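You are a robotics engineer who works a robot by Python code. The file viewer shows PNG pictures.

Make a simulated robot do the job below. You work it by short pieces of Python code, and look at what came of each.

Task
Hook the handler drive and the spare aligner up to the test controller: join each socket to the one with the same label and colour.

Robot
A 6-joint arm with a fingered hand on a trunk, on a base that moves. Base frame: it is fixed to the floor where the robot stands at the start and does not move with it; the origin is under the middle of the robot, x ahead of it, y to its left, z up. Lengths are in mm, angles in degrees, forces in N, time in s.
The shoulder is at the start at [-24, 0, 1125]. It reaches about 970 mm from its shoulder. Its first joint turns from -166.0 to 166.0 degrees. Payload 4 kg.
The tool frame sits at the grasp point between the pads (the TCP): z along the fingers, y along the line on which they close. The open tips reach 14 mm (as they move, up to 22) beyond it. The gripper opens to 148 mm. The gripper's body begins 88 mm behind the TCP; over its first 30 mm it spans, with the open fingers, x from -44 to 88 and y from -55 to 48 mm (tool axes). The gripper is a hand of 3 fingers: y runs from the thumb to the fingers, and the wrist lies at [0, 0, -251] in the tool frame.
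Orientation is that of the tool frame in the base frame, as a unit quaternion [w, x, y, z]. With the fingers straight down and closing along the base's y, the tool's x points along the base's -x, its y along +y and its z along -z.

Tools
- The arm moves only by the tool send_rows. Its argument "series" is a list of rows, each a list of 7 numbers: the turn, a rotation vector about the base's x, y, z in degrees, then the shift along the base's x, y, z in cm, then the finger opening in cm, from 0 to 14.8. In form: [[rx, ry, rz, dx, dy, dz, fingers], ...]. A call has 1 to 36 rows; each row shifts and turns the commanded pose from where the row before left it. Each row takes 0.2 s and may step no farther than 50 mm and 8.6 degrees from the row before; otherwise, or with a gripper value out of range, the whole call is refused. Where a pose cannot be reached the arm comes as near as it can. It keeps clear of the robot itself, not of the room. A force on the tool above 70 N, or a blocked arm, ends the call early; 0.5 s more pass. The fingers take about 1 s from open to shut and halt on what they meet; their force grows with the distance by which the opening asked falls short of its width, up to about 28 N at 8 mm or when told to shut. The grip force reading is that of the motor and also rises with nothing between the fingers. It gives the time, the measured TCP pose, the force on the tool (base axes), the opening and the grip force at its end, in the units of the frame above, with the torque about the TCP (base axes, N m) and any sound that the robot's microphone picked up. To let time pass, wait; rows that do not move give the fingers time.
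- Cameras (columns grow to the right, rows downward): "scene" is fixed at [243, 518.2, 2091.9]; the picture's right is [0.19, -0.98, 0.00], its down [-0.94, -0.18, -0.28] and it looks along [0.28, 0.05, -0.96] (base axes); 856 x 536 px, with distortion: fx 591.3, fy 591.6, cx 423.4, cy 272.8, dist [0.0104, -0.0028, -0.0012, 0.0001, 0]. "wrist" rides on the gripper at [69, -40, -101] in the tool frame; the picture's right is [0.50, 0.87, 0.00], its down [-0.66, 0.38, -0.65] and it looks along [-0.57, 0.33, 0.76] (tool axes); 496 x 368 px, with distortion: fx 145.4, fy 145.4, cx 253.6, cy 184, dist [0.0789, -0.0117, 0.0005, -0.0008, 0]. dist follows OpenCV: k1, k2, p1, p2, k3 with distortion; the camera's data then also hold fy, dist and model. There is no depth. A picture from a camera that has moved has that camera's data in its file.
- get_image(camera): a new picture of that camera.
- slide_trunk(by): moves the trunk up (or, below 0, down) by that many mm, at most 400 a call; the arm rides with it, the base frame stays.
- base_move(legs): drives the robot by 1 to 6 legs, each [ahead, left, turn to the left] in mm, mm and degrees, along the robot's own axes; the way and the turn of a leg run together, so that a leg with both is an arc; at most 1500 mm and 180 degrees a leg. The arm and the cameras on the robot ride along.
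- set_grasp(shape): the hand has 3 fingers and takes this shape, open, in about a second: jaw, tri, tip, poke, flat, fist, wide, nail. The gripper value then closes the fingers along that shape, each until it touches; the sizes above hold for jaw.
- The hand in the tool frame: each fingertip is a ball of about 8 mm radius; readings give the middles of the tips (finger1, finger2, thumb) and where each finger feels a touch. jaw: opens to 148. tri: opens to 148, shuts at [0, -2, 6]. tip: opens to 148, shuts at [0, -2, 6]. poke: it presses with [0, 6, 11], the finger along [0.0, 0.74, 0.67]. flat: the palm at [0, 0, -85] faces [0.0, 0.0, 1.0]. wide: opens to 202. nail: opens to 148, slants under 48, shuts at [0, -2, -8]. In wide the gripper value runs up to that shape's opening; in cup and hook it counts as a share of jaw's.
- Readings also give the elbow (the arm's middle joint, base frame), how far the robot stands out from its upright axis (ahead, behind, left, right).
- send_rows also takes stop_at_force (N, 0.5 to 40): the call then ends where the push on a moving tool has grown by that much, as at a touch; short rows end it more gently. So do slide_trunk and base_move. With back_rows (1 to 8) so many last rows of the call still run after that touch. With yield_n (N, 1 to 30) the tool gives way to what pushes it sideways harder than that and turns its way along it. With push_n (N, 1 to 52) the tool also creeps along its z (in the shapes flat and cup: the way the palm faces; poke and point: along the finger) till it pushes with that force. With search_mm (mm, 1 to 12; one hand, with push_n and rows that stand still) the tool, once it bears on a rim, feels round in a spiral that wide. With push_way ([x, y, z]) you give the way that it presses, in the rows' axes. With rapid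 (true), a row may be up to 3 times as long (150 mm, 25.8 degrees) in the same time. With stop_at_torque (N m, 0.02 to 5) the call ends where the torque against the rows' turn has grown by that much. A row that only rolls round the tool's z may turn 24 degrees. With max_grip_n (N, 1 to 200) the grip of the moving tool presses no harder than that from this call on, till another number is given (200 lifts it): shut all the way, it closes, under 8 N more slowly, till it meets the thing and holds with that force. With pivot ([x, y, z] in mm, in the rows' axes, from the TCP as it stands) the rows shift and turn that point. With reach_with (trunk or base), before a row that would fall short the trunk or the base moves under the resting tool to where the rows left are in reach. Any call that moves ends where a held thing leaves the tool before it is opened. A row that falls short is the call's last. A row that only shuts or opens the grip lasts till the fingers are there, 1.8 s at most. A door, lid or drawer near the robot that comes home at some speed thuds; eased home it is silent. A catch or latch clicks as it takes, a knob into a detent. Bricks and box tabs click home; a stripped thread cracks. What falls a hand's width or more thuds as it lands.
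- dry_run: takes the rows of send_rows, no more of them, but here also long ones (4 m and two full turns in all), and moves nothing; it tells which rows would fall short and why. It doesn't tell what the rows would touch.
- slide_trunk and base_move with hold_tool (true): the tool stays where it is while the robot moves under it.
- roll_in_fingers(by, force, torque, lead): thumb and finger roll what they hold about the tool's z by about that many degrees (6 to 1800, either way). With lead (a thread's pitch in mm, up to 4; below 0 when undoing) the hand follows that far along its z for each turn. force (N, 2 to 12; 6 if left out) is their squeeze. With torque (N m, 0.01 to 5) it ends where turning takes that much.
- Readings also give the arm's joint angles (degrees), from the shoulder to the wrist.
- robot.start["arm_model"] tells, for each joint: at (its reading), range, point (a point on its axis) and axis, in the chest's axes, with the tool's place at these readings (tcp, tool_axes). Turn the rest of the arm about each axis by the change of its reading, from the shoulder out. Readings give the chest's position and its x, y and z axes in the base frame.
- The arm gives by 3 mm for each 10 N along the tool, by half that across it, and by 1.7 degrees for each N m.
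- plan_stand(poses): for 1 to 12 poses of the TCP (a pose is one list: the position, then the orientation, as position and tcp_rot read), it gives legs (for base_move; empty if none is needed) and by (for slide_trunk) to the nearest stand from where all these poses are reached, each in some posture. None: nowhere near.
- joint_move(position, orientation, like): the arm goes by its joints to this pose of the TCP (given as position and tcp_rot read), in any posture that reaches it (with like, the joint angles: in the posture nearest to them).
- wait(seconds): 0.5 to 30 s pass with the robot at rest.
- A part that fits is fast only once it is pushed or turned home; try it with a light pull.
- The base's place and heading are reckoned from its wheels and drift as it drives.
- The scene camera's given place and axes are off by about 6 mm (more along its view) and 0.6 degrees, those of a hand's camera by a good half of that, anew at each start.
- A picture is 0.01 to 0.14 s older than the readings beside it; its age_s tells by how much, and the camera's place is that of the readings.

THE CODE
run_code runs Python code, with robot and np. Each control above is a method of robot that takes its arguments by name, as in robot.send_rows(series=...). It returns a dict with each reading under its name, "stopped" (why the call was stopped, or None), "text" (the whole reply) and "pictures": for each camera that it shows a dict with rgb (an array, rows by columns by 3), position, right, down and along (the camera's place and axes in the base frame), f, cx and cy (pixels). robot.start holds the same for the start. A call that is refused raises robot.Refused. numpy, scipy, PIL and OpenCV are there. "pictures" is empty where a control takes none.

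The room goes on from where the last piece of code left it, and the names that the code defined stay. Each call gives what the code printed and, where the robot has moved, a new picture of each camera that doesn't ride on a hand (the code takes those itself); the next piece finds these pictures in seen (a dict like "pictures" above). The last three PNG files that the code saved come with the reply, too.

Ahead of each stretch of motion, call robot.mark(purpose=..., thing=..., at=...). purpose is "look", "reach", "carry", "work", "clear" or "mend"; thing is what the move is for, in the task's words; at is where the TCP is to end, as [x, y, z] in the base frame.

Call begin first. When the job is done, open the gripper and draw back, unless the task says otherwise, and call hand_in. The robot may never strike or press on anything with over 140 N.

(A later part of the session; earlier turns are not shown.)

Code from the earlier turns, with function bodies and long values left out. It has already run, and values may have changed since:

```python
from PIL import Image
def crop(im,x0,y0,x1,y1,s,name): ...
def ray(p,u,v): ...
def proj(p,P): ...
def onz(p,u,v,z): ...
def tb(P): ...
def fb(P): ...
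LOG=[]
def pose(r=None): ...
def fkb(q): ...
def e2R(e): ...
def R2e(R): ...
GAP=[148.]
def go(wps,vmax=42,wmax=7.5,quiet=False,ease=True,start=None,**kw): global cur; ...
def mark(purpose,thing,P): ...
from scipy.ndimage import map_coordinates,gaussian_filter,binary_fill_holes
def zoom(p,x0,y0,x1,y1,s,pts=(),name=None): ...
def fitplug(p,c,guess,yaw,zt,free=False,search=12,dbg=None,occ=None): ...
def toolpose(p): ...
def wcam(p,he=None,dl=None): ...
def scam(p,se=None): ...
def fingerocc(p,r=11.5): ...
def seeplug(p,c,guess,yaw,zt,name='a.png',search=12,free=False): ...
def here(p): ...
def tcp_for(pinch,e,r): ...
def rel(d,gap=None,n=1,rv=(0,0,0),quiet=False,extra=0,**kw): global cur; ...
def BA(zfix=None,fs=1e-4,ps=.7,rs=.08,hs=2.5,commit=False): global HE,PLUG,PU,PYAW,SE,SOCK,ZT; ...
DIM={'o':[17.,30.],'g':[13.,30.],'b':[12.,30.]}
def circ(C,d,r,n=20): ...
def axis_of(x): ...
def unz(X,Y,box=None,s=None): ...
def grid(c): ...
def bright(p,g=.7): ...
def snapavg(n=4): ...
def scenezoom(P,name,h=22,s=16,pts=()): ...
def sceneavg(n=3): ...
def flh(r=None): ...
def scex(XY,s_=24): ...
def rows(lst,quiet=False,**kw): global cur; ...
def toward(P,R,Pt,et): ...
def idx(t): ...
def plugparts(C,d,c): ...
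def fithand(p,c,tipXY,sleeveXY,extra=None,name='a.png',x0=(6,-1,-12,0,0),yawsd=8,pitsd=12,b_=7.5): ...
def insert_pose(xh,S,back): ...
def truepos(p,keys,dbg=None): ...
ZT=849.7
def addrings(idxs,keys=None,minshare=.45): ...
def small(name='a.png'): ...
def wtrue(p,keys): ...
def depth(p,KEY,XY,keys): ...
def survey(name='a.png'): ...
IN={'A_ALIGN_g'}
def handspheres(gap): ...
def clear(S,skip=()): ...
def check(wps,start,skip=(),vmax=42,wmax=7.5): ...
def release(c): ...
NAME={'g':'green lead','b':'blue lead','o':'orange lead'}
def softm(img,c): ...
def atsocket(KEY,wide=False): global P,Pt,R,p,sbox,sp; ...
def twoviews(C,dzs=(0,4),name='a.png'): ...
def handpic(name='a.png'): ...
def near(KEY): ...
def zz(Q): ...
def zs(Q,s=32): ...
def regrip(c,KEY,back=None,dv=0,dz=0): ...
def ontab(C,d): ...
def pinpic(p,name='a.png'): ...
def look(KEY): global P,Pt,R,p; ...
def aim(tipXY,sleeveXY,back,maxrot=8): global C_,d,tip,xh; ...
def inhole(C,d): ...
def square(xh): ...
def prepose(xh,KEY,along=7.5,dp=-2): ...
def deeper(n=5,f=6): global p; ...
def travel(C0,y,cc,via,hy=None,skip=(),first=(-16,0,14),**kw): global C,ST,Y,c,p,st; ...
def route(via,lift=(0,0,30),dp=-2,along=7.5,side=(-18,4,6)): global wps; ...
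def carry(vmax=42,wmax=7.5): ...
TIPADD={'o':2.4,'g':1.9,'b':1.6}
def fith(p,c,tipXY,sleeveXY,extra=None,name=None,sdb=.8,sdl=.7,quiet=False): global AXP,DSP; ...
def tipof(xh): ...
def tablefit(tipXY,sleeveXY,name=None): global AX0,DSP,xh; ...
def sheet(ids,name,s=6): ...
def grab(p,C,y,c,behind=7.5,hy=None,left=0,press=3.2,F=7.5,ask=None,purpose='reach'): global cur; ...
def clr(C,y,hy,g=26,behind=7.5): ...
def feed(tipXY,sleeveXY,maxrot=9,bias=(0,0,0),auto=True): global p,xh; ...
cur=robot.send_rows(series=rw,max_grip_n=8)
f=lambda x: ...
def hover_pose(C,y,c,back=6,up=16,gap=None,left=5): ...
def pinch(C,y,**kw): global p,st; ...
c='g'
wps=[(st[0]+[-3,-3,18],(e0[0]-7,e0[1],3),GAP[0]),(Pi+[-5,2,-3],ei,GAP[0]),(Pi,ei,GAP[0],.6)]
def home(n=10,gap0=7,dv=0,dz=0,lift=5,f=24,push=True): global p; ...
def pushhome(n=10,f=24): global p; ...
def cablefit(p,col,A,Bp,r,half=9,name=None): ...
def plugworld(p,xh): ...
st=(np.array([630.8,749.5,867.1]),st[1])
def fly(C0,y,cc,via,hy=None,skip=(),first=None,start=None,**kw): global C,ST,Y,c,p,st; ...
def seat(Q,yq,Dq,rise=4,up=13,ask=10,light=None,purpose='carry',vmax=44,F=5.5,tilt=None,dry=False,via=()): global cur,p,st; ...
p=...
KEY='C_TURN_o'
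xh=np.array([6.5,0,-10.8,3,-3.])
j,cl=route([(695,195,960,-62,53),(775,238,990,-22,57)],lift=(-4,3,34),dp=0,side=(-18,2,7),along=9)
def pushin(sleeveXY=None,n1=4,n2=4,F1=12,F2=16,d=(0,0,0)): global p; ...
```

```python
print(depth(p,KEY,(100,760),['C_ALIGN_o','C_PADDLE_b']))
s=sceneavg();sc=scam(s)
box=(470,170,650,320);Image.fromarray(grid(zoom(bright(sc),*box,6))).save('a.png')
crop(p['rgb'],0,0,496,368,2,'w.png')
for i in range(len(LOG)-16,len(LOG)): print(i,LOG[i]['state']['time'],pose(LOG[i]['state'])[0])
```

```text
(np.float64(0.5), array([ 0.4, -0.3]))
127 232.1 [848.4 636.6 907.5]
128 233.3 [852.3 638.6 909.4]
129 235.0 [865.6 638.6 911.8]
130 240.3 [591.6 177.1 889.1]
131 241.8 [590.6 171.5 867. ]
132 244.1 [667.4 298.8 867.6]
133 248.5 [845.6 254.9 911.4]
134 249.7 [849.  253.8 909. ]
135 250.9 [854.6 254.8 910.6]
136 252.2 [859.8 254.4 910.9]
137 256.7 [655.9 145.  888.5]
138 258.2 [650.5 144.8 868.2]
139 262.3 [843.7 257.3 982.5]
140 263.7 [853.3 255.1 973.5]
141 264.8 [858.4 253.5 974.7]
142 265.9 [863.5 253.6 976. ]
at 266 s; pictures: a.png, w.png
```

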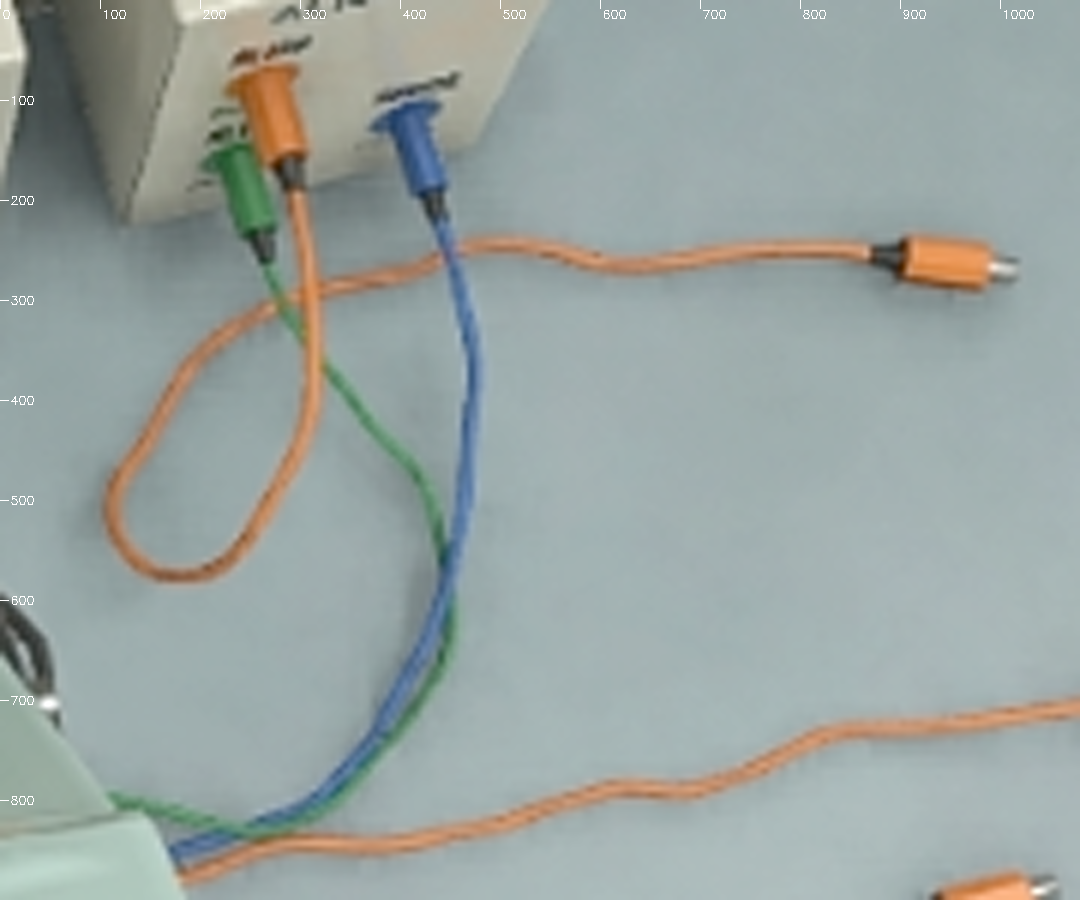

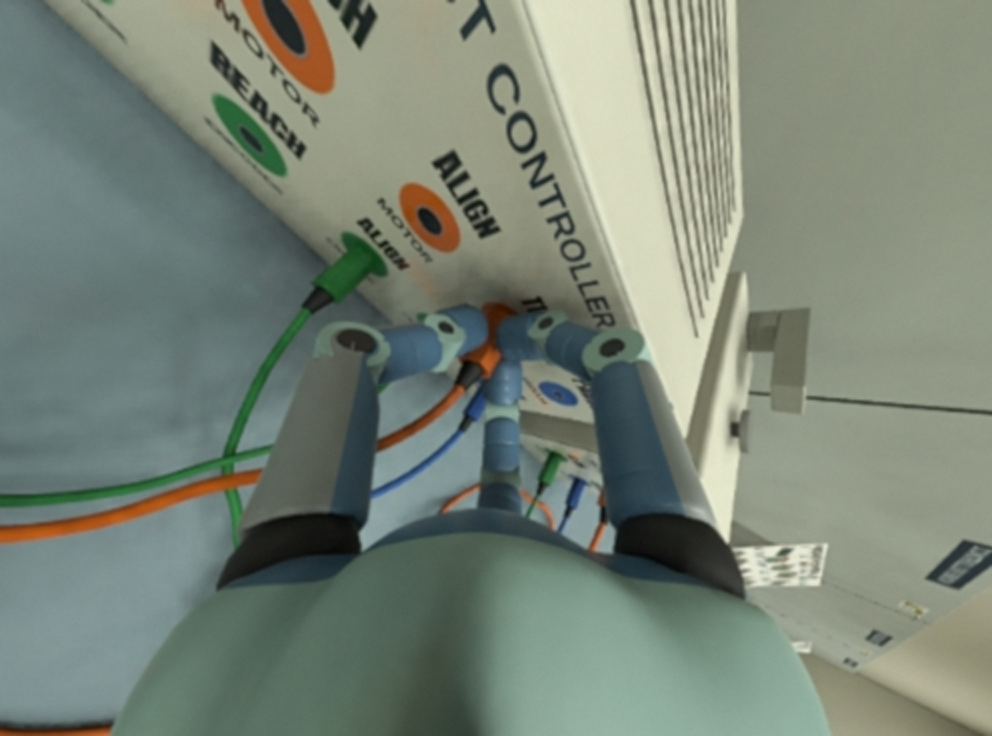

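```python
pts=np.array([(295,195),(305,250),(315,320),(315,380),(305,435),(280,485),(250,540),(215,572),(170,578),(130,555),(112,510),(130,455),(165,400),(205,350),(260,315),(350,280),(430,262)])/6+[470,170]-.5+1/12
for i in (137,138,130):
    w=wcam(LOG[i]);M=softm(LOG[i]['rgb'],'o');print('log',i)
    for q_ in pts:
        o,d=ray(sc,*q_);o=tb(o);d=tb(d);zs_=np.arange(ZT+2,970,.5);Q=o+((zs_-o[2])/d[2])[:,None]*d
        uv=proj(w,fb(Q));ok=(uv[:,0]>1)&(uv[:,0]<494)&(uv[:,1]>1)&(uv[:,1]<366)
        m=map_coordinates(M,[uv[:,1],uv[:,0]],order=1)*ok
        if m.max()>.5:
            lab=np.cumsum(np.diff(np.r_[0,m>.5])==1)*(m>.5)
            print([Q[lab==k].mean(0).round(0).tolist()+[int((lab==k).sum()/2)] for k in range(1,lab.max()+1)])
        else: print(None,Q[0].round(0))
```

```text
log 137
[[877.0, 37.0, 862.0, 1], [875.0, 39.0, 869.0, 0], [874.0, 40.0, 872.0, 0]]
[[845.0, 48.0, 892.0, 1], [843.0, 49.0, 898.0, 0]]
[[807.0, 61.0, 926.0, 1]]
[[777.0, 74.0, 955.0, 0]]
None [789.  58. 852.]
None [773.  72. 852.]
[[739.0, 103.0, 916.0, 4]]
[[738.0, 111.0, 886.0, 69]]
[[734.0, 132.0, 908.0, 74]]
[[754.0, 137.0, 876.0, 26]]
[[775.0, 136.0, 865.0, 26]]
[[767.0, 142.0, 956.0, 0]]
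[[788.0, 122.0, 939.0, 0]]
[[808.0, 100.0, 921.0, 0], [807.0, 100.0, 924.0, 0]]
[[817.0, 76.0, 915.0, 1], [816.0, 77.0, 919.0, 0]]
[[823.0, 41.0, 914.0, 1], [821.0, 43.0, 920.0, 0]]
None [843.  -6. 852.]
log 138
None [881.  35. 852.]
[[857.0, 39.0, 858.0, 1], [854.0, 41.0, 866.0, 1]]
[[818.0, 52.0, 894.0, 0], [816.0, 54.0, 900.0, 0]]
[[787.0, 67.0, 924.0, 0]]
None [789.  58. 852.]
None [773.  72. 852.]
None [756.  88. 852.]
[[738.0, 111.0, 885.0, 39]]
[[738.0, 129.0, 893.0, 30]]
[[754.0, 137.0, 876.0, 17]]
[[754.0, 150.0, 941.0, 0]]
[[777.0, 135.0, 920.0, 0], [776.0, 136.0, 923.0, 0]]
[[799.0, 114.0, 902.0, 0], [798.0, 115.0, 906.0, 0]]
[[819.0, 92.0, 886.0, 1], [817.0, 93.0, 892.0, 1]]
[[829.0, 68.0, 881.0, 1], [827.0, 69.0, 887.0, 0]]
[[834.0, 33.0, 881.0, 1], [831.0, 34.0, 888.0, 1]]
[[829.0, 6.0, 894.0, 1]]
log 130
None [881.  35. 852.]
None [859.  37. 852.]
None [832.  41. 852.]
[[808.0, 49.0, 856.0, 1]]
[[781.0, 65.0, 882.0, 1]]
[[759.0, 84.0, 902.0, 1]]
None [756.  88. 852.]
[[726.0, 121.0, 933.0, 0]]
[[729.0, 136.0, 930.0, 0]]
[[744.0, 144.0, 912.0, 1]]
[[769.0, 140.0, 886.0, 0], [769.0, 141.0, 887.0, 0]]
[[794.0, 124.0, 862.0, 1]]
None [815. 104. 852.]
None [830.  84. 852.]
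None [838.  61. 852.]
None [844.  24. 852.]
None [843.  -6. 852.]
at 266 s; pictures: none, as the robot has not moved
```

```python
C0,y0,_,rms=fitplug(sc,'o',(795,-188),-110,ZT);print(C0,y0,rms)
for GT in (40,46,52):
    for hy in (-108,-100,-92): print(GT,hy,clr(C0,y0,hy,g=30))
```

```text
[ 795.2 -188.2  858.2] -110.44180467310765 0.10183844491294025
40 -108 {'panel': 1, 'table': -2, 'plugs': 68}
40 -100 {'panel': 21, 'table': -2, 'plugs': 68}
40 -92 {'panel': 42, 'table': -2, 'plugs': 74}
46 -108 {'panel': -12, 'table': -2, 'plugs': 42}
46 -100 {'panel': 12, 'table': -2, 'plugs': 41}
46 -92 {'panel': 37, 'table': -2, 'plugs': 48}
52 -108 {'panel': -20, 'table': -3, 'plugs': 16}
52 -100 {'panel': 7, 'table': -3, 'plugs': 14}
52 -92 {'panel': 34, 'table': -3, 'plugs': 23}
at 266 s; pictures: none, as the robot has not moved
```

```python
GT=46
travel(C0[:2],-110,'o',[(735,160,1025,-28,57),(710,-70,1000,-72,53),(765,-180,930,-93,48)],hy=-98,first=(-20,0,14),gap=31)
```

```text
18 rows; joint step,err,min q5,q 12.0 0.0 25.0 [ 25.  62.  56. 126. -52. -10.] {'panel': 4, 'table': 17, 'plugs': 53}
t 270.7 P [ 800.8 -177.3  887.1] F [-0.1  0.2 -0.3] T [-0.0, 0.01, 0.01] gap 31.1 gf 0.0 stop None 
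  tips [[19.6, 12.0, 6.7], [-20.7, 12.4, 6.0], [-0.3, -23.0, 5.5]] q [24.7, 62.5, 0.0, 54.3, 126.6, -52.6, -10.8] {"joints allow a turn about the tool's z of": [180.0, -160.0]}
plug [ 796.9 -186.8  858.2] -112.9 [] 0.08
at 271 s; pictures: scene, b.png, w.png
```

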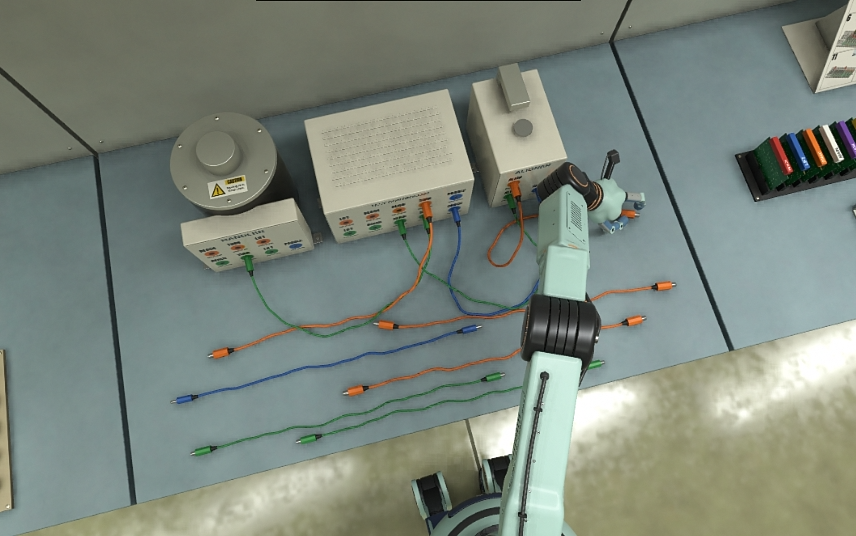

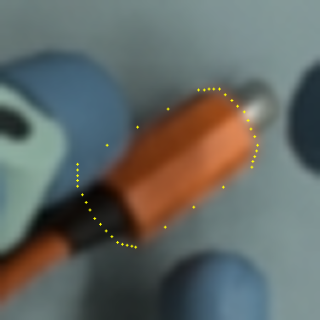

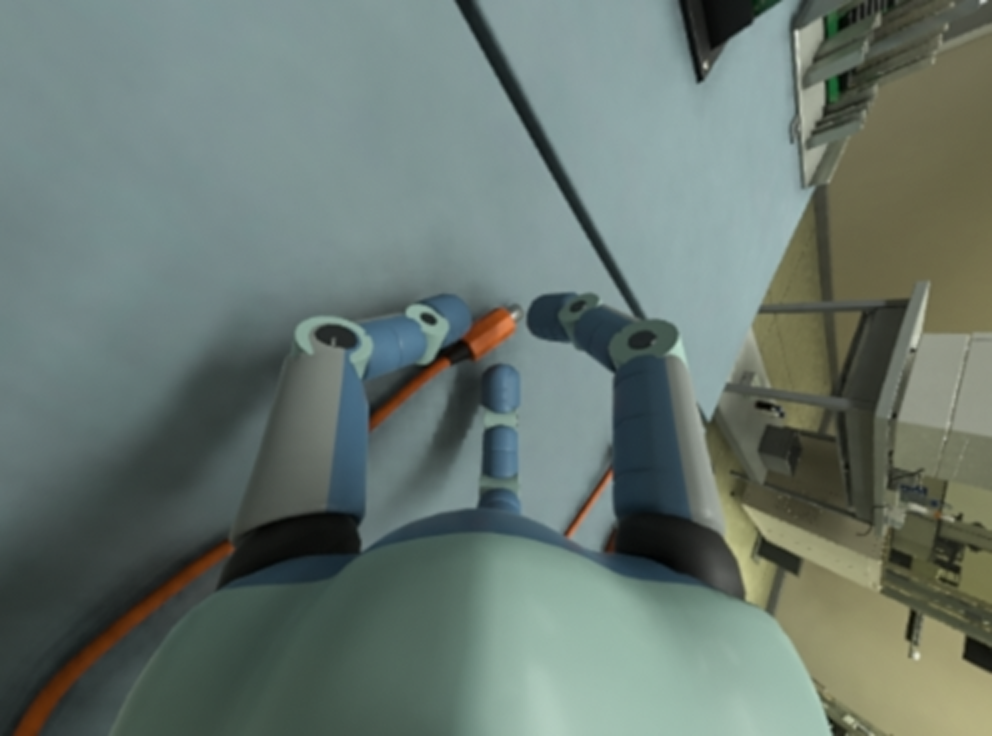

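```python
KEY='C_ALIGN_o';GAP[0]=28
pinch(np.array([796.0,-188.8,858.2]),-111,hy=-100,ask=19,press=2.5,F=7)
```

```text
t 272.6 P [ 795.5 -183.2  869.2] F [-0.8 -1.   1.4] T [-0.08, -0.01, -0.01] gap 21.1 gf 7.3 stop None 
  tips [[9.5, 5.8, 3.2], [-12.2, 8.7, 4.5], [0.1, -17.3, 5.2]] q [25.0, 64.8, 0.0, 52.8, 126.0, -52.5, -8.9] {'touch': [[4.9, 8.7, 11.5], [-10.6, 4.0, 5.7], [-3.0, -12.4, 3.8]], "joints allow a turn about the tool's z of": [180.0, -160.0]}
tips flh [array([ 9.3, -0.3,  7. ]), array([ -0.1, -13.6,  -7.7]), array([ -1.,  15., -10.])] touch [array([14.4, -5.1, -0.1]), array([ 0.2, -8.8, -9.2]), array([-2.3,  9.2, -9.3])]
at 273 s; pictures: scene, a.png
```

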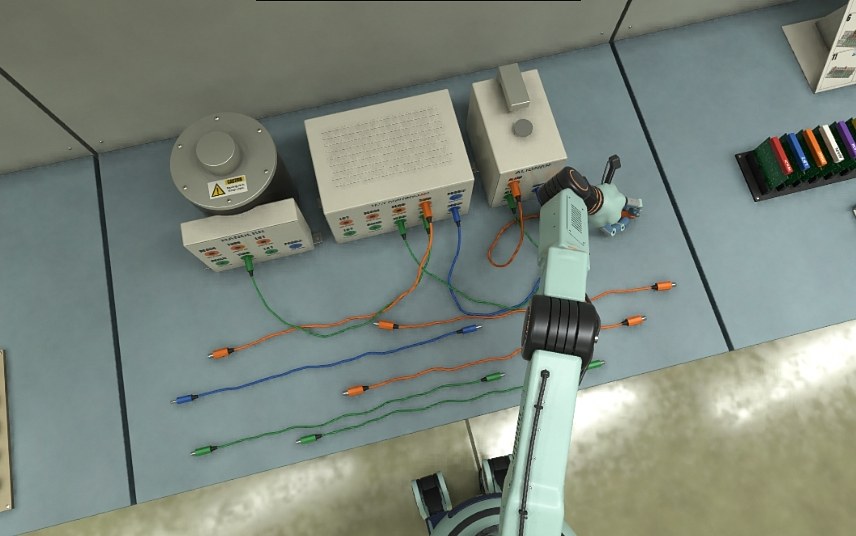

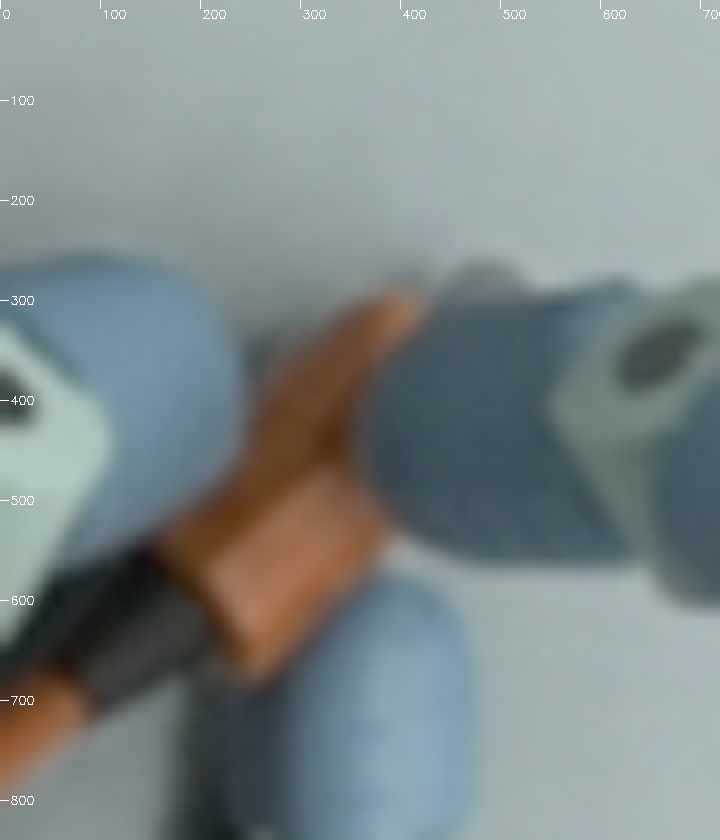

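```python
tablefit((485,315),(68,692),'b.png');print(plugworld(p,xh))
print('rack',[tb(onz(sc,*q_,ZT)).round(0) for q_ in((736,155),(756,201))])
GAP[0]=12.5;e0=R2e(st[1])
wps=[(st[0]+[-4,-3,16],e0,12.5,.5),(np.array([735,-250,892.]),(-102,50,3),12.5),(np.array([662,-312,895.]),(-102,52,2),12.5,.7)]
j,cl=check(wps,st,vmax=32)
if j[0]<26 and j[1]<1 and cl['panel']>4:
    mark('carry',NAME[c],wps[-1][0]);go(wps,32,7,start=st,max_grip_n=9);flh();st=(wps[-1][0],e2R(wps[-1][1]));p=handpic()
```

```text
centre [ 5.4 -0.6 -9.5] yaw,pitch [-6.6  7.5] dSP -0.2 nose [28.2 -3.2 -6.4] axis at pinch [  0.  -10.1] from rear 9.9 res [ 0.  -0.   0.   0.1  0.3  0.2 -0.7  0.5 -0.1 -0.1 -0. ]
(array([ 796.2, -187.1,  857.3]), array([-0.3, -1. , -0. ]))
rack [array([ 873., -480.,  850.]), array([ 756., -481.,  850.])]
10 rows; joint step,err,min q5,q 3.0 0.0 44.0 [ 39.  59.  68. 111. -44.  -3.] {'panel': 11, 'table': 2, 'plugs': 41}
t 275.0 P [ 660.5 -312.5  897.2] F [ 0.3 -0.1 -0.3] T [0.02, 0.0, -0.01] gap 18.3 gf 8.3 stop None 
  tips [[6.0, 4.4, 2.2], [-13.1, 7.7, 4.7], [0.8, -16.2, 4.7]] q [39.1, 57.8, 0.0, 68.8, 110.4, -42.7, -2.2] {'touch': [[2.3, 5.9, 10.8], [-10.9, 3.7, 6.8], [-3.9, -12.3, 4.0]], "joints allow a turn about the tool's z of": [170.0, -170.0]}
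tips flh [array([ 6.2, -0.8,  4.6]), array([ -0.8, -13.2,  -8.8]), array([-0.7, 14.4, -8.7])] touch [array([11.6, -4. , -2.6]), array([  0.9,  -8.7, -10.2]), array([ -2.5,   8.7, -10. ])]
at 275 s; pictures: scene, b.png, a.png
```

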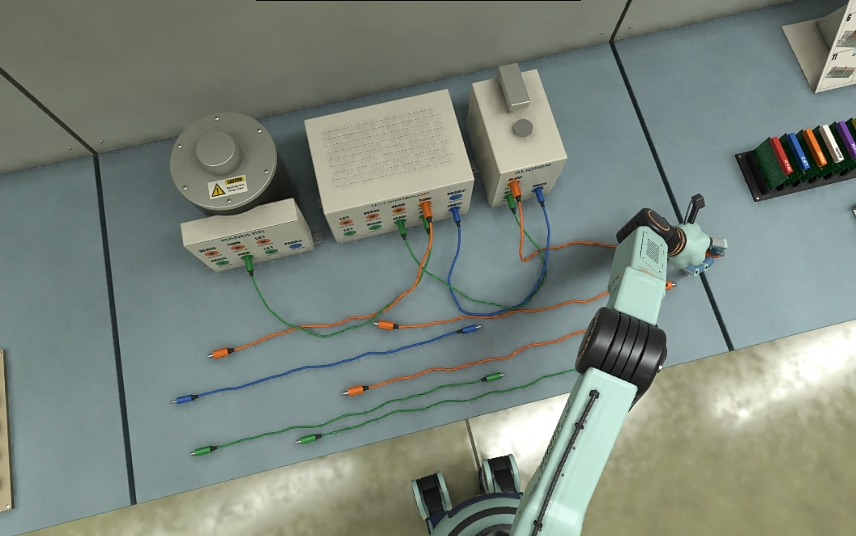

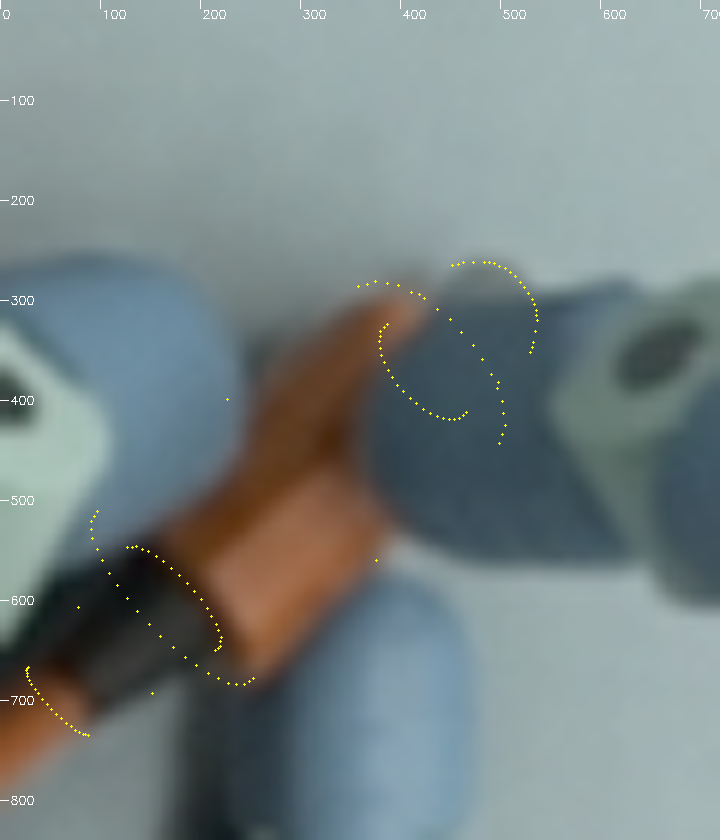

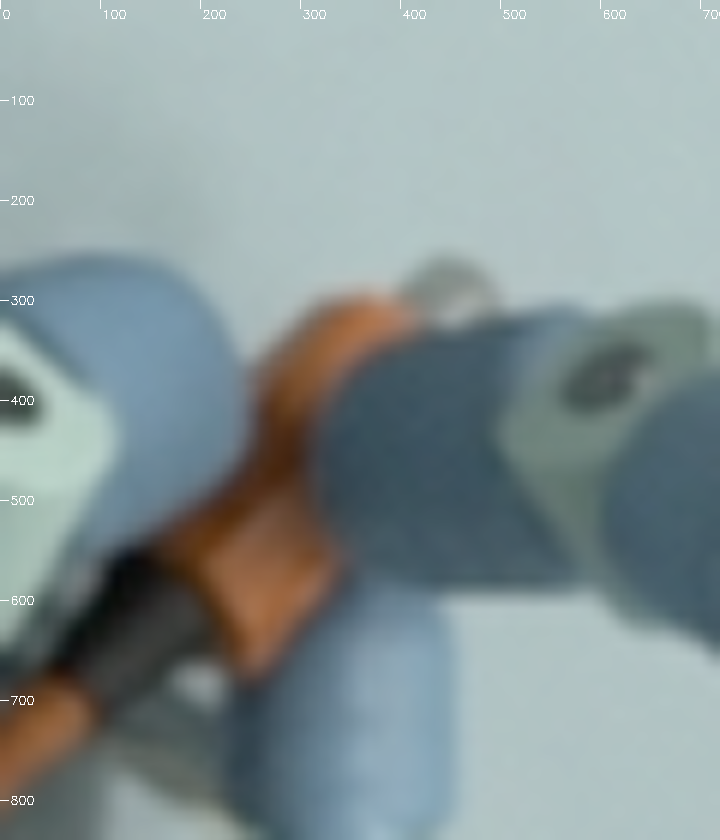

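```python
s=survey('a.png')
AX0=np.array([0,-10.5]);xh=fith(p,c,(448,308),(72,692),name='b.png')
```

```text
centre [  5.3   0.1 -10.8] yaw,pitch [-6.1  1.2] dSP -0.0 nose [ 28.3  -2.3 -10.3] axis at pinch [  0.7 -10.9] from rear 10.0 res [ 0.1  0.1  0.2  0.2  0.8 -0.5 -0.6  0.1 -0. ]
at 275 s; pictures: a.png, b.png
```

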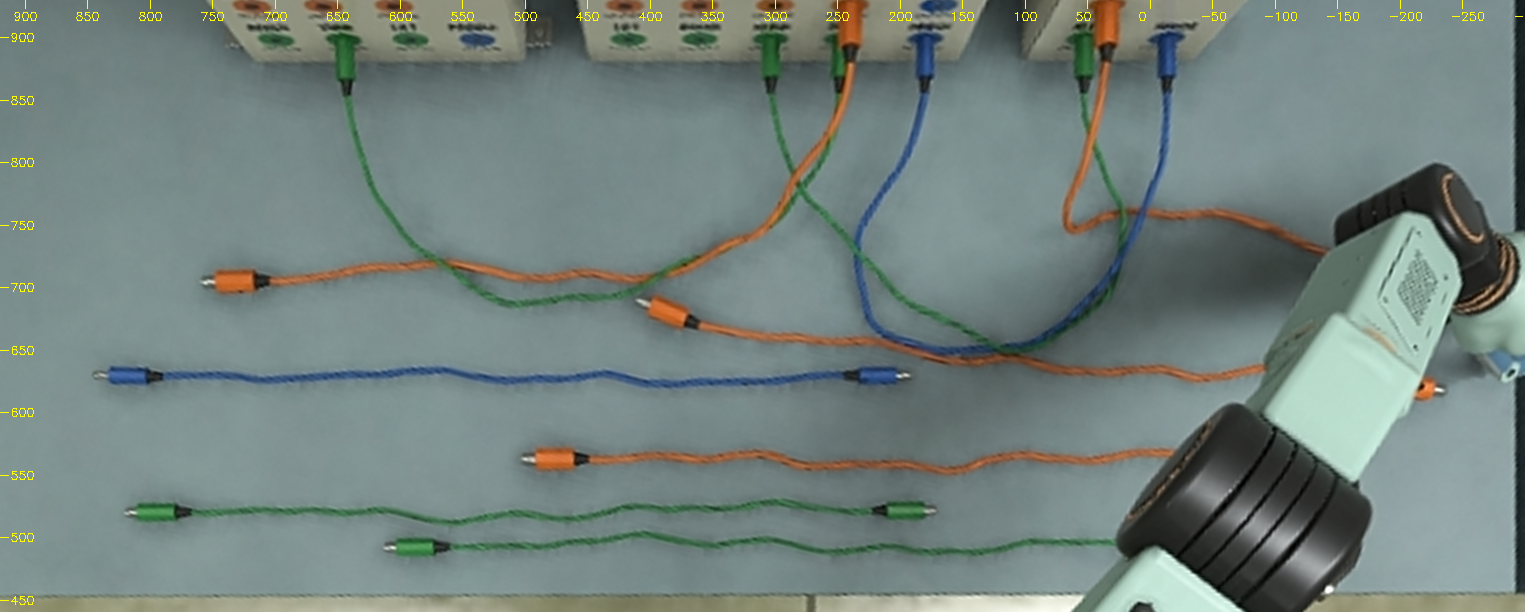

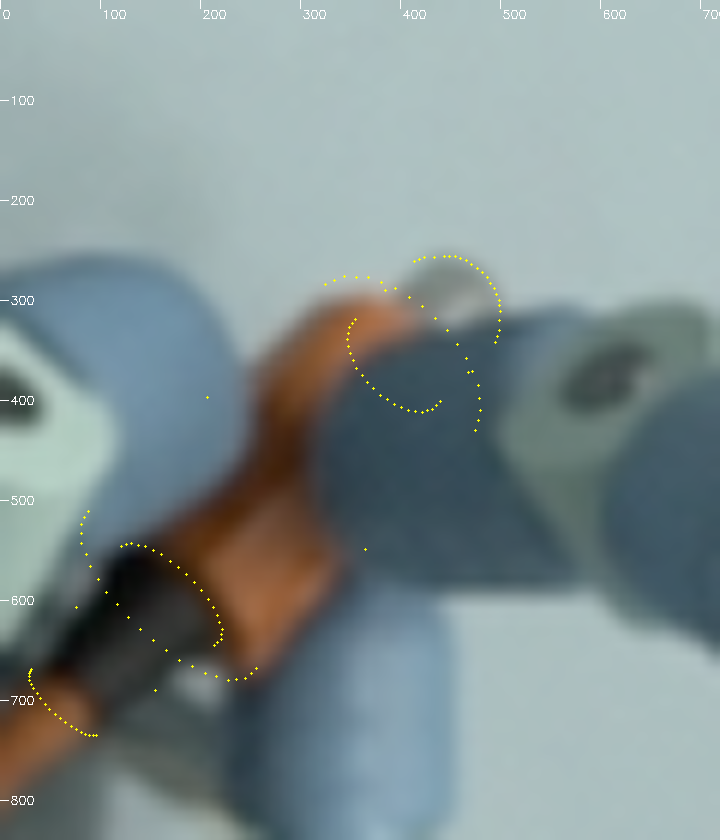

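```python
xh=np.array([5.5,0,-11.3,-2,-1.]);DSP=0
j,cl=route([(675,-190,985,-78,58),(690,0,1020,-45,62),(735,195,1018,-12,60),(790,285,1003,1,56)],lift=(2,25,32),dp=0,side=(-18,0,7),along=10)
if j[0]<26 and j[1]<1 and cl['panel']>4 and cl['plugs']>2:
    mark('carry',NAME[c],wps[-1][0]);go(wps,38,7.5,start=st,max_grip_n=9);flh();look(KEY)
```

```text
[845.8 309.8 981.6] [ 2. 54.  0.]
22 rows; joint step,err,min q5,q 14.0 0.0 25.0 [ -3.  27. 117.   2. -25.  58.] {'panel': 15, 'table': 35, 'plugs': 15}
t 280.1 P [847.4 310.3 984.6] F [ 0.4 -0.4 -0.2] T [-0.01, 0.0, 0.0] gap 18.3 gf 9.4 stop None 
  tips [[7.7, 3.3, 1.5], [-13.1, 7.7, 4.7], [0.8, -16.2, 4.7]] q [-2.2, 26.3, 0.0, 117.2, 0.4, -25.2, 59.8] {'touch': [[1.7, 3.7, 9.6], [-9.5, 2.7, 4.9], [-2.6, -12.4, 4.6]], "joints allow a turn about the tool's z of": [110.0, -230.0]}
tips flh [array([6.2, 1. , 5.7]), array([ -0.8, -13.2,  -8.8]), array([-0.7, 14.4, -8.7])] touch [array([ 9.7, -2.4, -3.1]), array([-0.2, -7.1, -8.4]), array([-1.4,  9.4, -9.5])]
true [845.7 309.2 984.6] [-1.7  0.  -0. ] ['C_ALIGN_o', 'C_REACH_o'] [ 0.1  0.5 -0.1 -0.1]
at 280 s; pictures: scene, a.png
```

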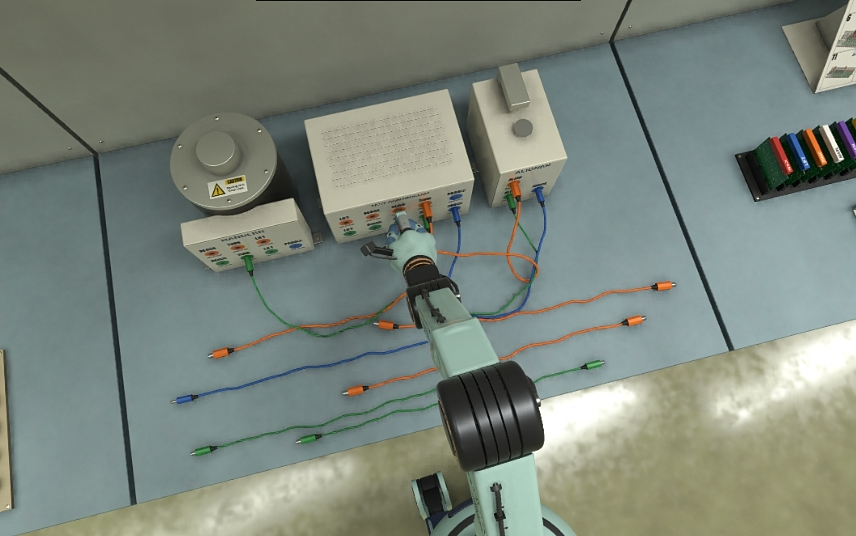

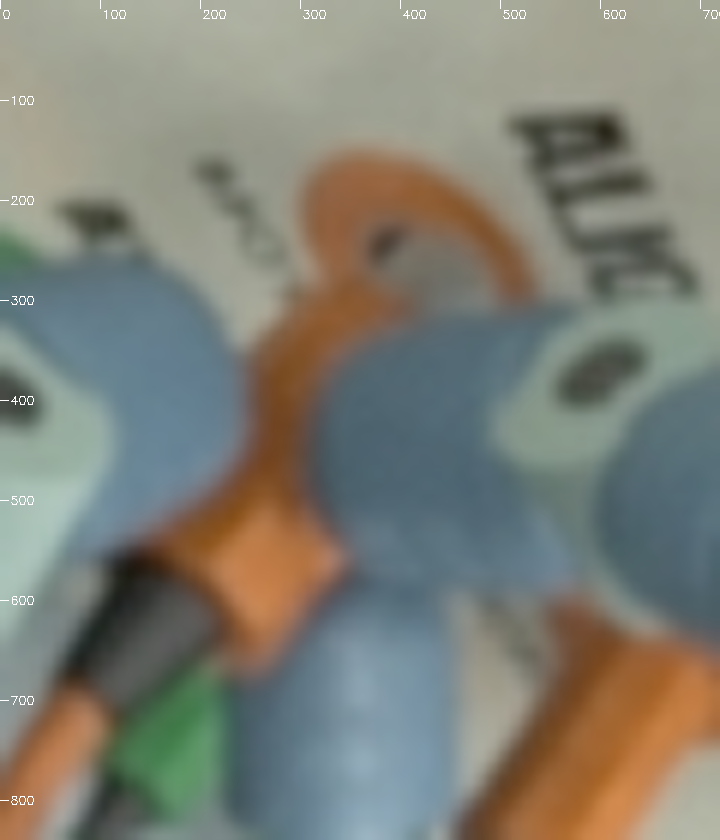

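```python
AX0=np.array([.5,-11.2]);feed((440,283),(87,700))
```

```text
centre [  6.    0.5 -11.1] yaw,pitch [-1.8  1.5] dSP -0.0 nose [ 29.2  -0.2 -10.5] axis at pinch [  0.6 -11.3] from rear 9.3 res [ 0.   0.   0.   0.   0.2 -0.1 -0.2  0.1 -0. ]
tip-S [-5.7  4.3 11.1] dir [1.0, 0.01, 0.05] move [ 4.  -3.2 -9.2] [ 0.  0. -0.]
t 281.5 P [850.6 306.2 973.5] F [-4.8 -0.9  0.6] T [-0.02, 0.04, 0.03] gap 19.5 gf 9.1 stop None 
  tips [[5.8, 2.7, 1.1], [-13.1, 7.7, 4.7], [0.1, -17.5, 5.1]] q [-1.7, 28.2, 0.0, 116.1, -0.7, -26.0, 60.5] {'touch': [[1.8, 4.5, 9.1], [-9.9, 3.0, 5.5], [-2.7, -12.1, 4.0]], "joints allow a turn about the tool's z of": [110.0, -230.0]}
tips flh [array([4.7, 0.6, 4.4]), array([ -0.8, -13.2,  -8.8]), array([ -1.1,  15.2, -10. ])] touch [array([ 9.6, -3. , -2.4]), array([ 0.1, -7.5, -9. ]), array([-1.9,  9.1, -9.1])]
at 282 s; pictures: scene, a.png
```

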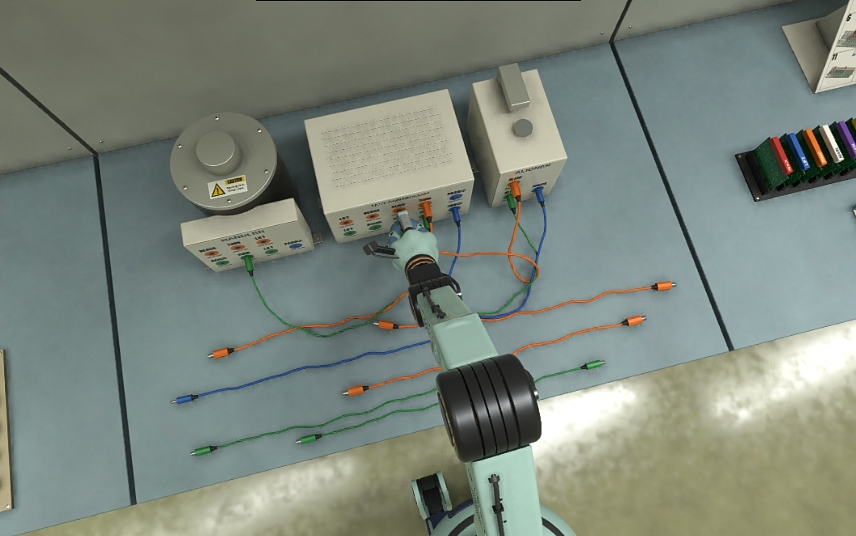

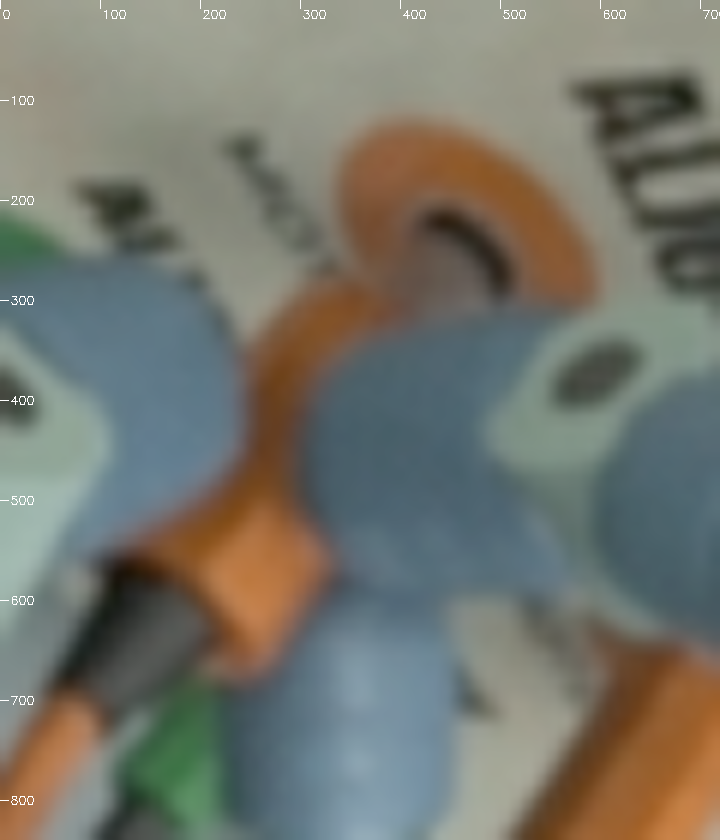

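```python
def rimoff(XY):
    ks=sorted(near(KEY),key=lambda k:np.linalg.norm(SOCK[k]-SOCK[KEY]))[:2]
    o,d=ray(wtrue(p,ks),*unz(*XY));o=tb(o);d=tb(d);Q=o+(SOCK[KEY][0]-TIPADD[c]-o[0])/d[0]*d;return Q-SOCK[KEY]
print(rimoff((438,293)),truepos(p,['C_ALIGN_o','C_REACH_o']),depth(p,KEY,(78,705),['C_ALIGN_o','C_REACH_o']))
Pt=truepos(p,['C_ALIGN_o','C_REACH_o'])[0];R=here(p)[1]
xh=fith(p,c,(438,293),(78,705),name='b.png');t,r,d=tipof(xh);print(Pt+R@t-SOCK[KEY],R@d)
print(proj(wtrue(p,['C_ALIGN_o','C_REACH_o']),fb(SOCK[KEY]))[0],unz(438,293))
```

```text
[-2.4 -1.8 -2.8] (array([850. , 305.1, 973.2]), array([-1.7, -0.6, -0.1]), ['C_ALIGN_o', 'C_REACH_o'], array([ 0.4,  0.2, -0.2, -0. ])) (np.float64(13.6), array([ 1.1, -0.6]))
centre [  5.3   0.4 -11.1] yaw,pitch [-2.6  1.6] dSP -0.0 nose [ 28.4  -0.7 -10.5] axis at pinch [  0.6 -11.3] from rear 10.0 res [ 0.   0.   0.   0.   0.2 -0.1 -0.3  0.1 -0. ]
[-2.2 -0.3 -0.2] [ 1. -0.  0.]
[260.4 150.9] [258. 154.]
at 282 s; pictures: b.png
```

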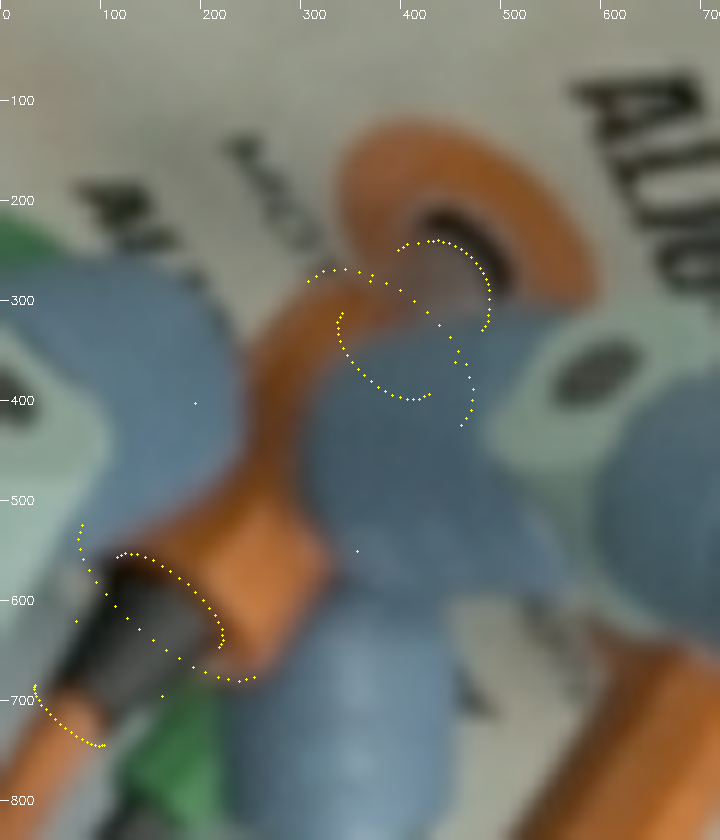

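```python
g=GAP[0]
rows([([-4.5,0,0],g),([0,1.6,2.8],g),([2,0,0],g),([2,0,0],g),([1.8,0,0],g)]);p=handpic()
```

```text
t 282.8 P [852.  307.  975.7] F [-2.3 -1.1  0.3] T [-0.04, -0.0, -0.01] gap 19.5 gf 9.3 stop None 
  tips [[5.8, 2.7, 1.1], [-13.1, 7.7, 4.7], [0.1, -17.5, 5.1]] q [-2.0, 28.1, 0.0, 115.7, -0.1, -25.5, 60.1] {'touch': [[1.9, 3.9, 9.9], [-9.3, 3.0, 6.1], [-3.2, -11.9, 3.6]], "joints allow a turn about the tool's z of": [110.0, -230.0]}
tips flh [array([4.7, 0.6, 4.4]), array([ -0.8, -13.2,  -8.8]), array([ -1.1,  15.2, -10. ])] touch [array([10.1, -2.4, -3.1]), array([ 0.9, -7.2, -8.9]), array([-2.4,  8.7, -9.1])]
at 283 s; pictures: scene, a.png
```

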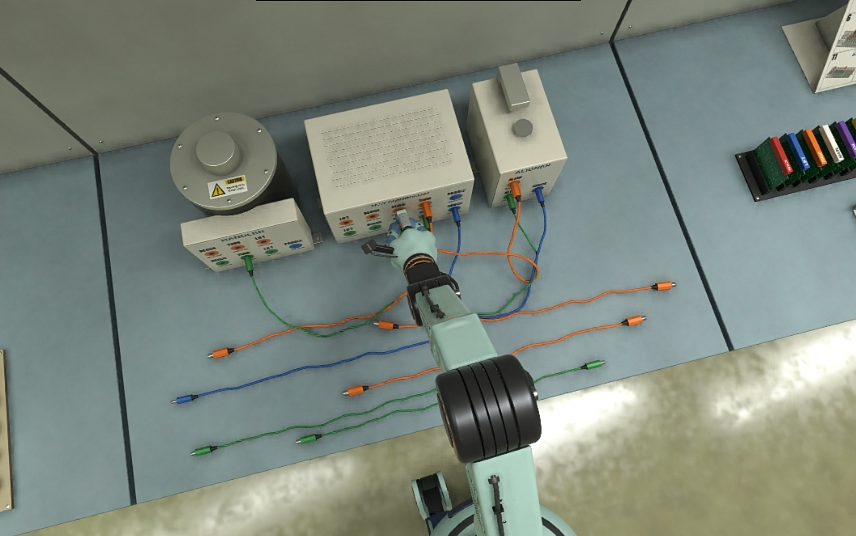

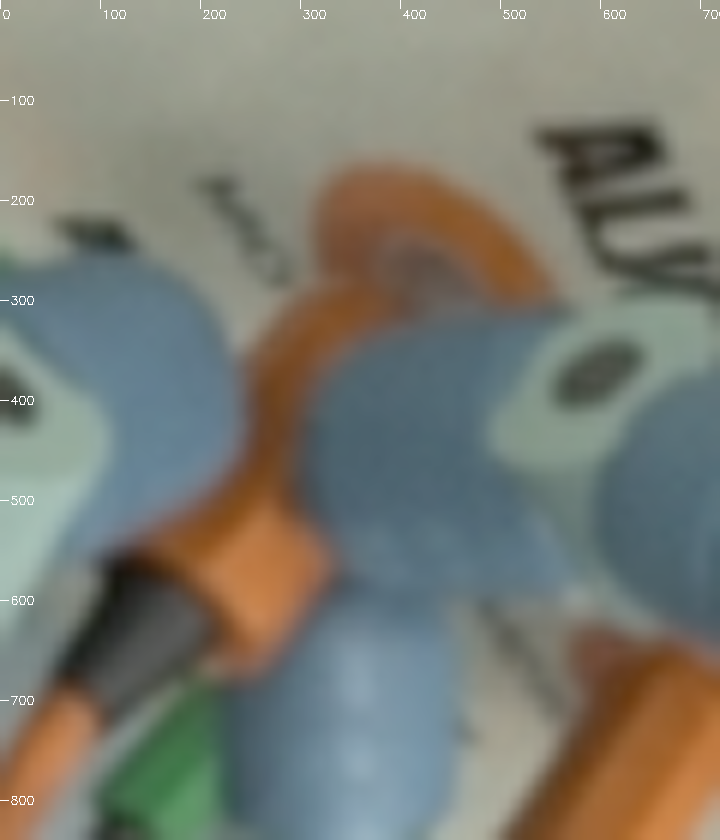

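```python
pushin((78,705),n1=4,n2=5,d=(0,0,.5))
```

```text
depth (np.float64(10.0), array([ 1.4, -0.8]))
t 283.7 P [857.4 305.6 975.1] F [-7.  -0.6  1.7] T [-0.02, 0.04, -0.01] gap 19.9 gf 12.2 stop None 
  tips [[4.9, 1.7, -0.1], [-12.5, 6.8, 5.3], [0.1, -17.5, 5.1]] q [-1.8, 28.6, 0.0, 114.6, -0.6, -24.8, 60.4] {'touch': [[0.9, 3.9, 8.2], [-11.3, 2.1, 5.6], [-2.9, -12.6, 5.5]], "joints allow a turn about the tool's z of": [110.0, -230.0]}
tips flh [array([3. , 1. , 4.1]), array([ -0.2, -12.1,  -9.1]), array([ -1.1,  15.2, -10. ])] touch [array([ 8.2, -2.9, -2.8]), array([ -0.8,  -7.5, -10.3]), array([ -0.9,   9.5, -10.3])]
t 285.2 P [865.4 306.4 976.9] F [-13.5   0.1   7. ] T [-0.02, 0.04, 0.03] gap 18.7 gf 15.9 stop None 
  tips [[3.6, 1.3, -2.0], [-14.4, 5.3, 4.1], [0.1, -17.5, 5.1]] q [-1.7, 29.3, 0.0, 112.8, -0.8, -23.7, 60.6] {'touch': [[0.3, 0.8, 7.9], [-11.6, 0.8, 4.9], [-2.7, -13.5, 4.8]], "joints allow a turn about the tool's z of": [110.0, -230.0], 'heard': 'snap'}
tips flh [array([0.7, 0.7, 4.2]), array([ -2.6, -11.8, -10.3]), array([ -1.1,  15.2, -10. ])] touch [array([ 6.7, -0.5, -4.2]), array([ -1.9,  -6.5, -10.7]), array([ -1.6,  10.3, -10.1])]
HOME C_ALIGN_o 9
at 285 s; pictures: scene, b.png, a.png
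```

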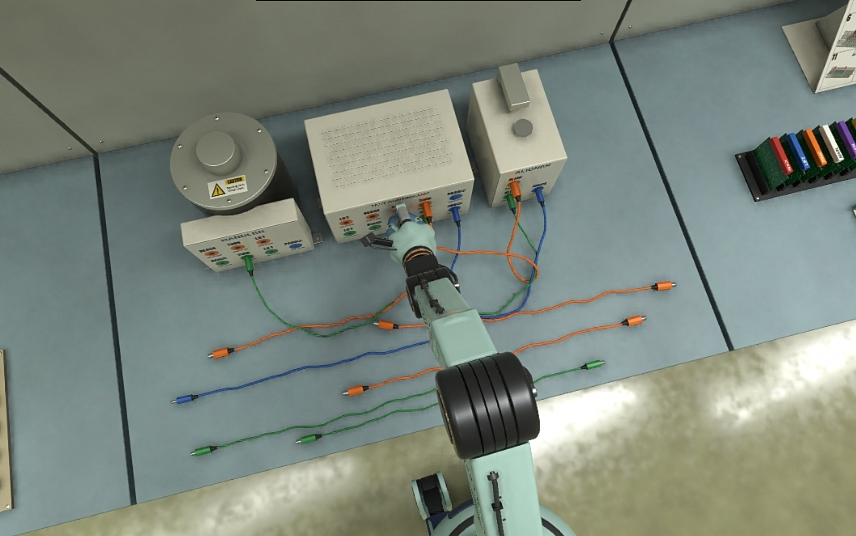

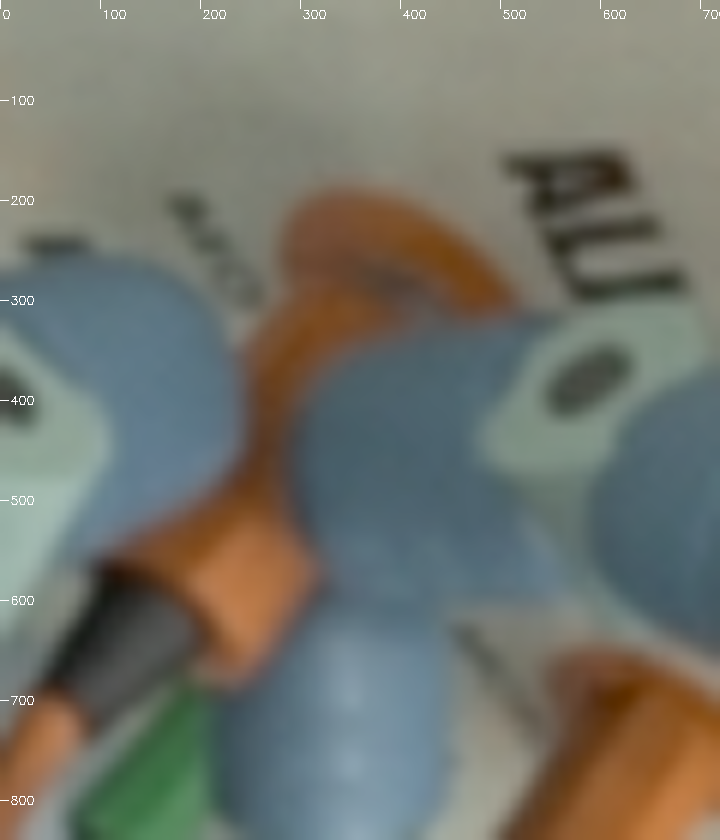

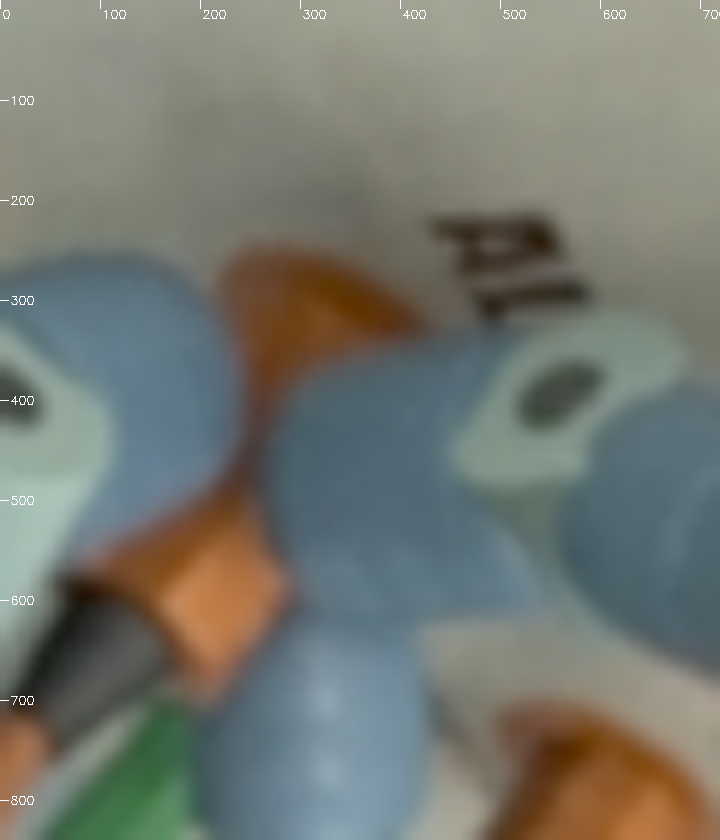

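```python
s=sceneavg();sc=scam(s);C0,y0,_,rms=fitplug(sc,'o',(705,731),90,ZT);print(C0,y0,rms)
GT=50
travel(C0[:2],y0,'o',[(770,410,1020,25,56),(712,620,960,70,52)],first=(-22,2,14),gap=31)
```

```text
[704.9 731.2 858.2] 91.72971535874008 0.07512824546158728
17 rows; joint step,err,min q5,q 12.0 0.0 24.0 [ -25.   50.   85. -107.  -46.  118.] {'panel': 2, 'table': 16, 'plugs': 7}
NOT MOVED
at 285 s; pictures: none, as the robot has not moved
```

```python
def letgo():
    """ease the push and the squeeze, then slide the loose fingers off the plug's rear"""
    P,R=pose();F=tb(cur['contact_force']);D=DIM[c][0];b=min(8,max(2,-F[0]*.45))
    mark('clear',NAME[c],P+[-10,0,4])
    rows([([-b,0,max(0,F[2]*.25)],D+2.5),([-8,0,2.5],D+6)],max_grip_n=5,quiet=True);print('let go',pose()[0],tb(cur['contact_force']))
letgo()
fly(C0[:2],y0,'o',[(770,410,1020,25,56),(712,620,960,70,52)],first=(-20,2,12),gap=31)
```

```text
let go [857.6 307.1 978.3] [ 0.2 -0.4  0. ]
17 rows; joint step,err,min q5,q 13.0 0.0 26.0 [ -25.   50.   86. -107.  -46.  117.] {'panel': 8, 'table': 16, 'plugs': 9}
t 289.9 P [703.2 717.2 887.9] F [-0.5  0.   0.3] T [0.0, 0.0, 0.04] gap 30.7 gf 0.1 stop None 
  tips [[20.3, 10.1, 6.5], [-20.1, 12.8, 6.1], [0.0, -23.3, 6.6]] q [-24.9, 49.5, 0.0, 86.4, -106.6, -45.8, 116.6] {"joints allow a turn about the tool's z of": [50.0, -290.0]}
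plug [705.6 730.  858.2] 87.5 [] 0.073
at 290 s; pictures: scene, b.png, w.png
```

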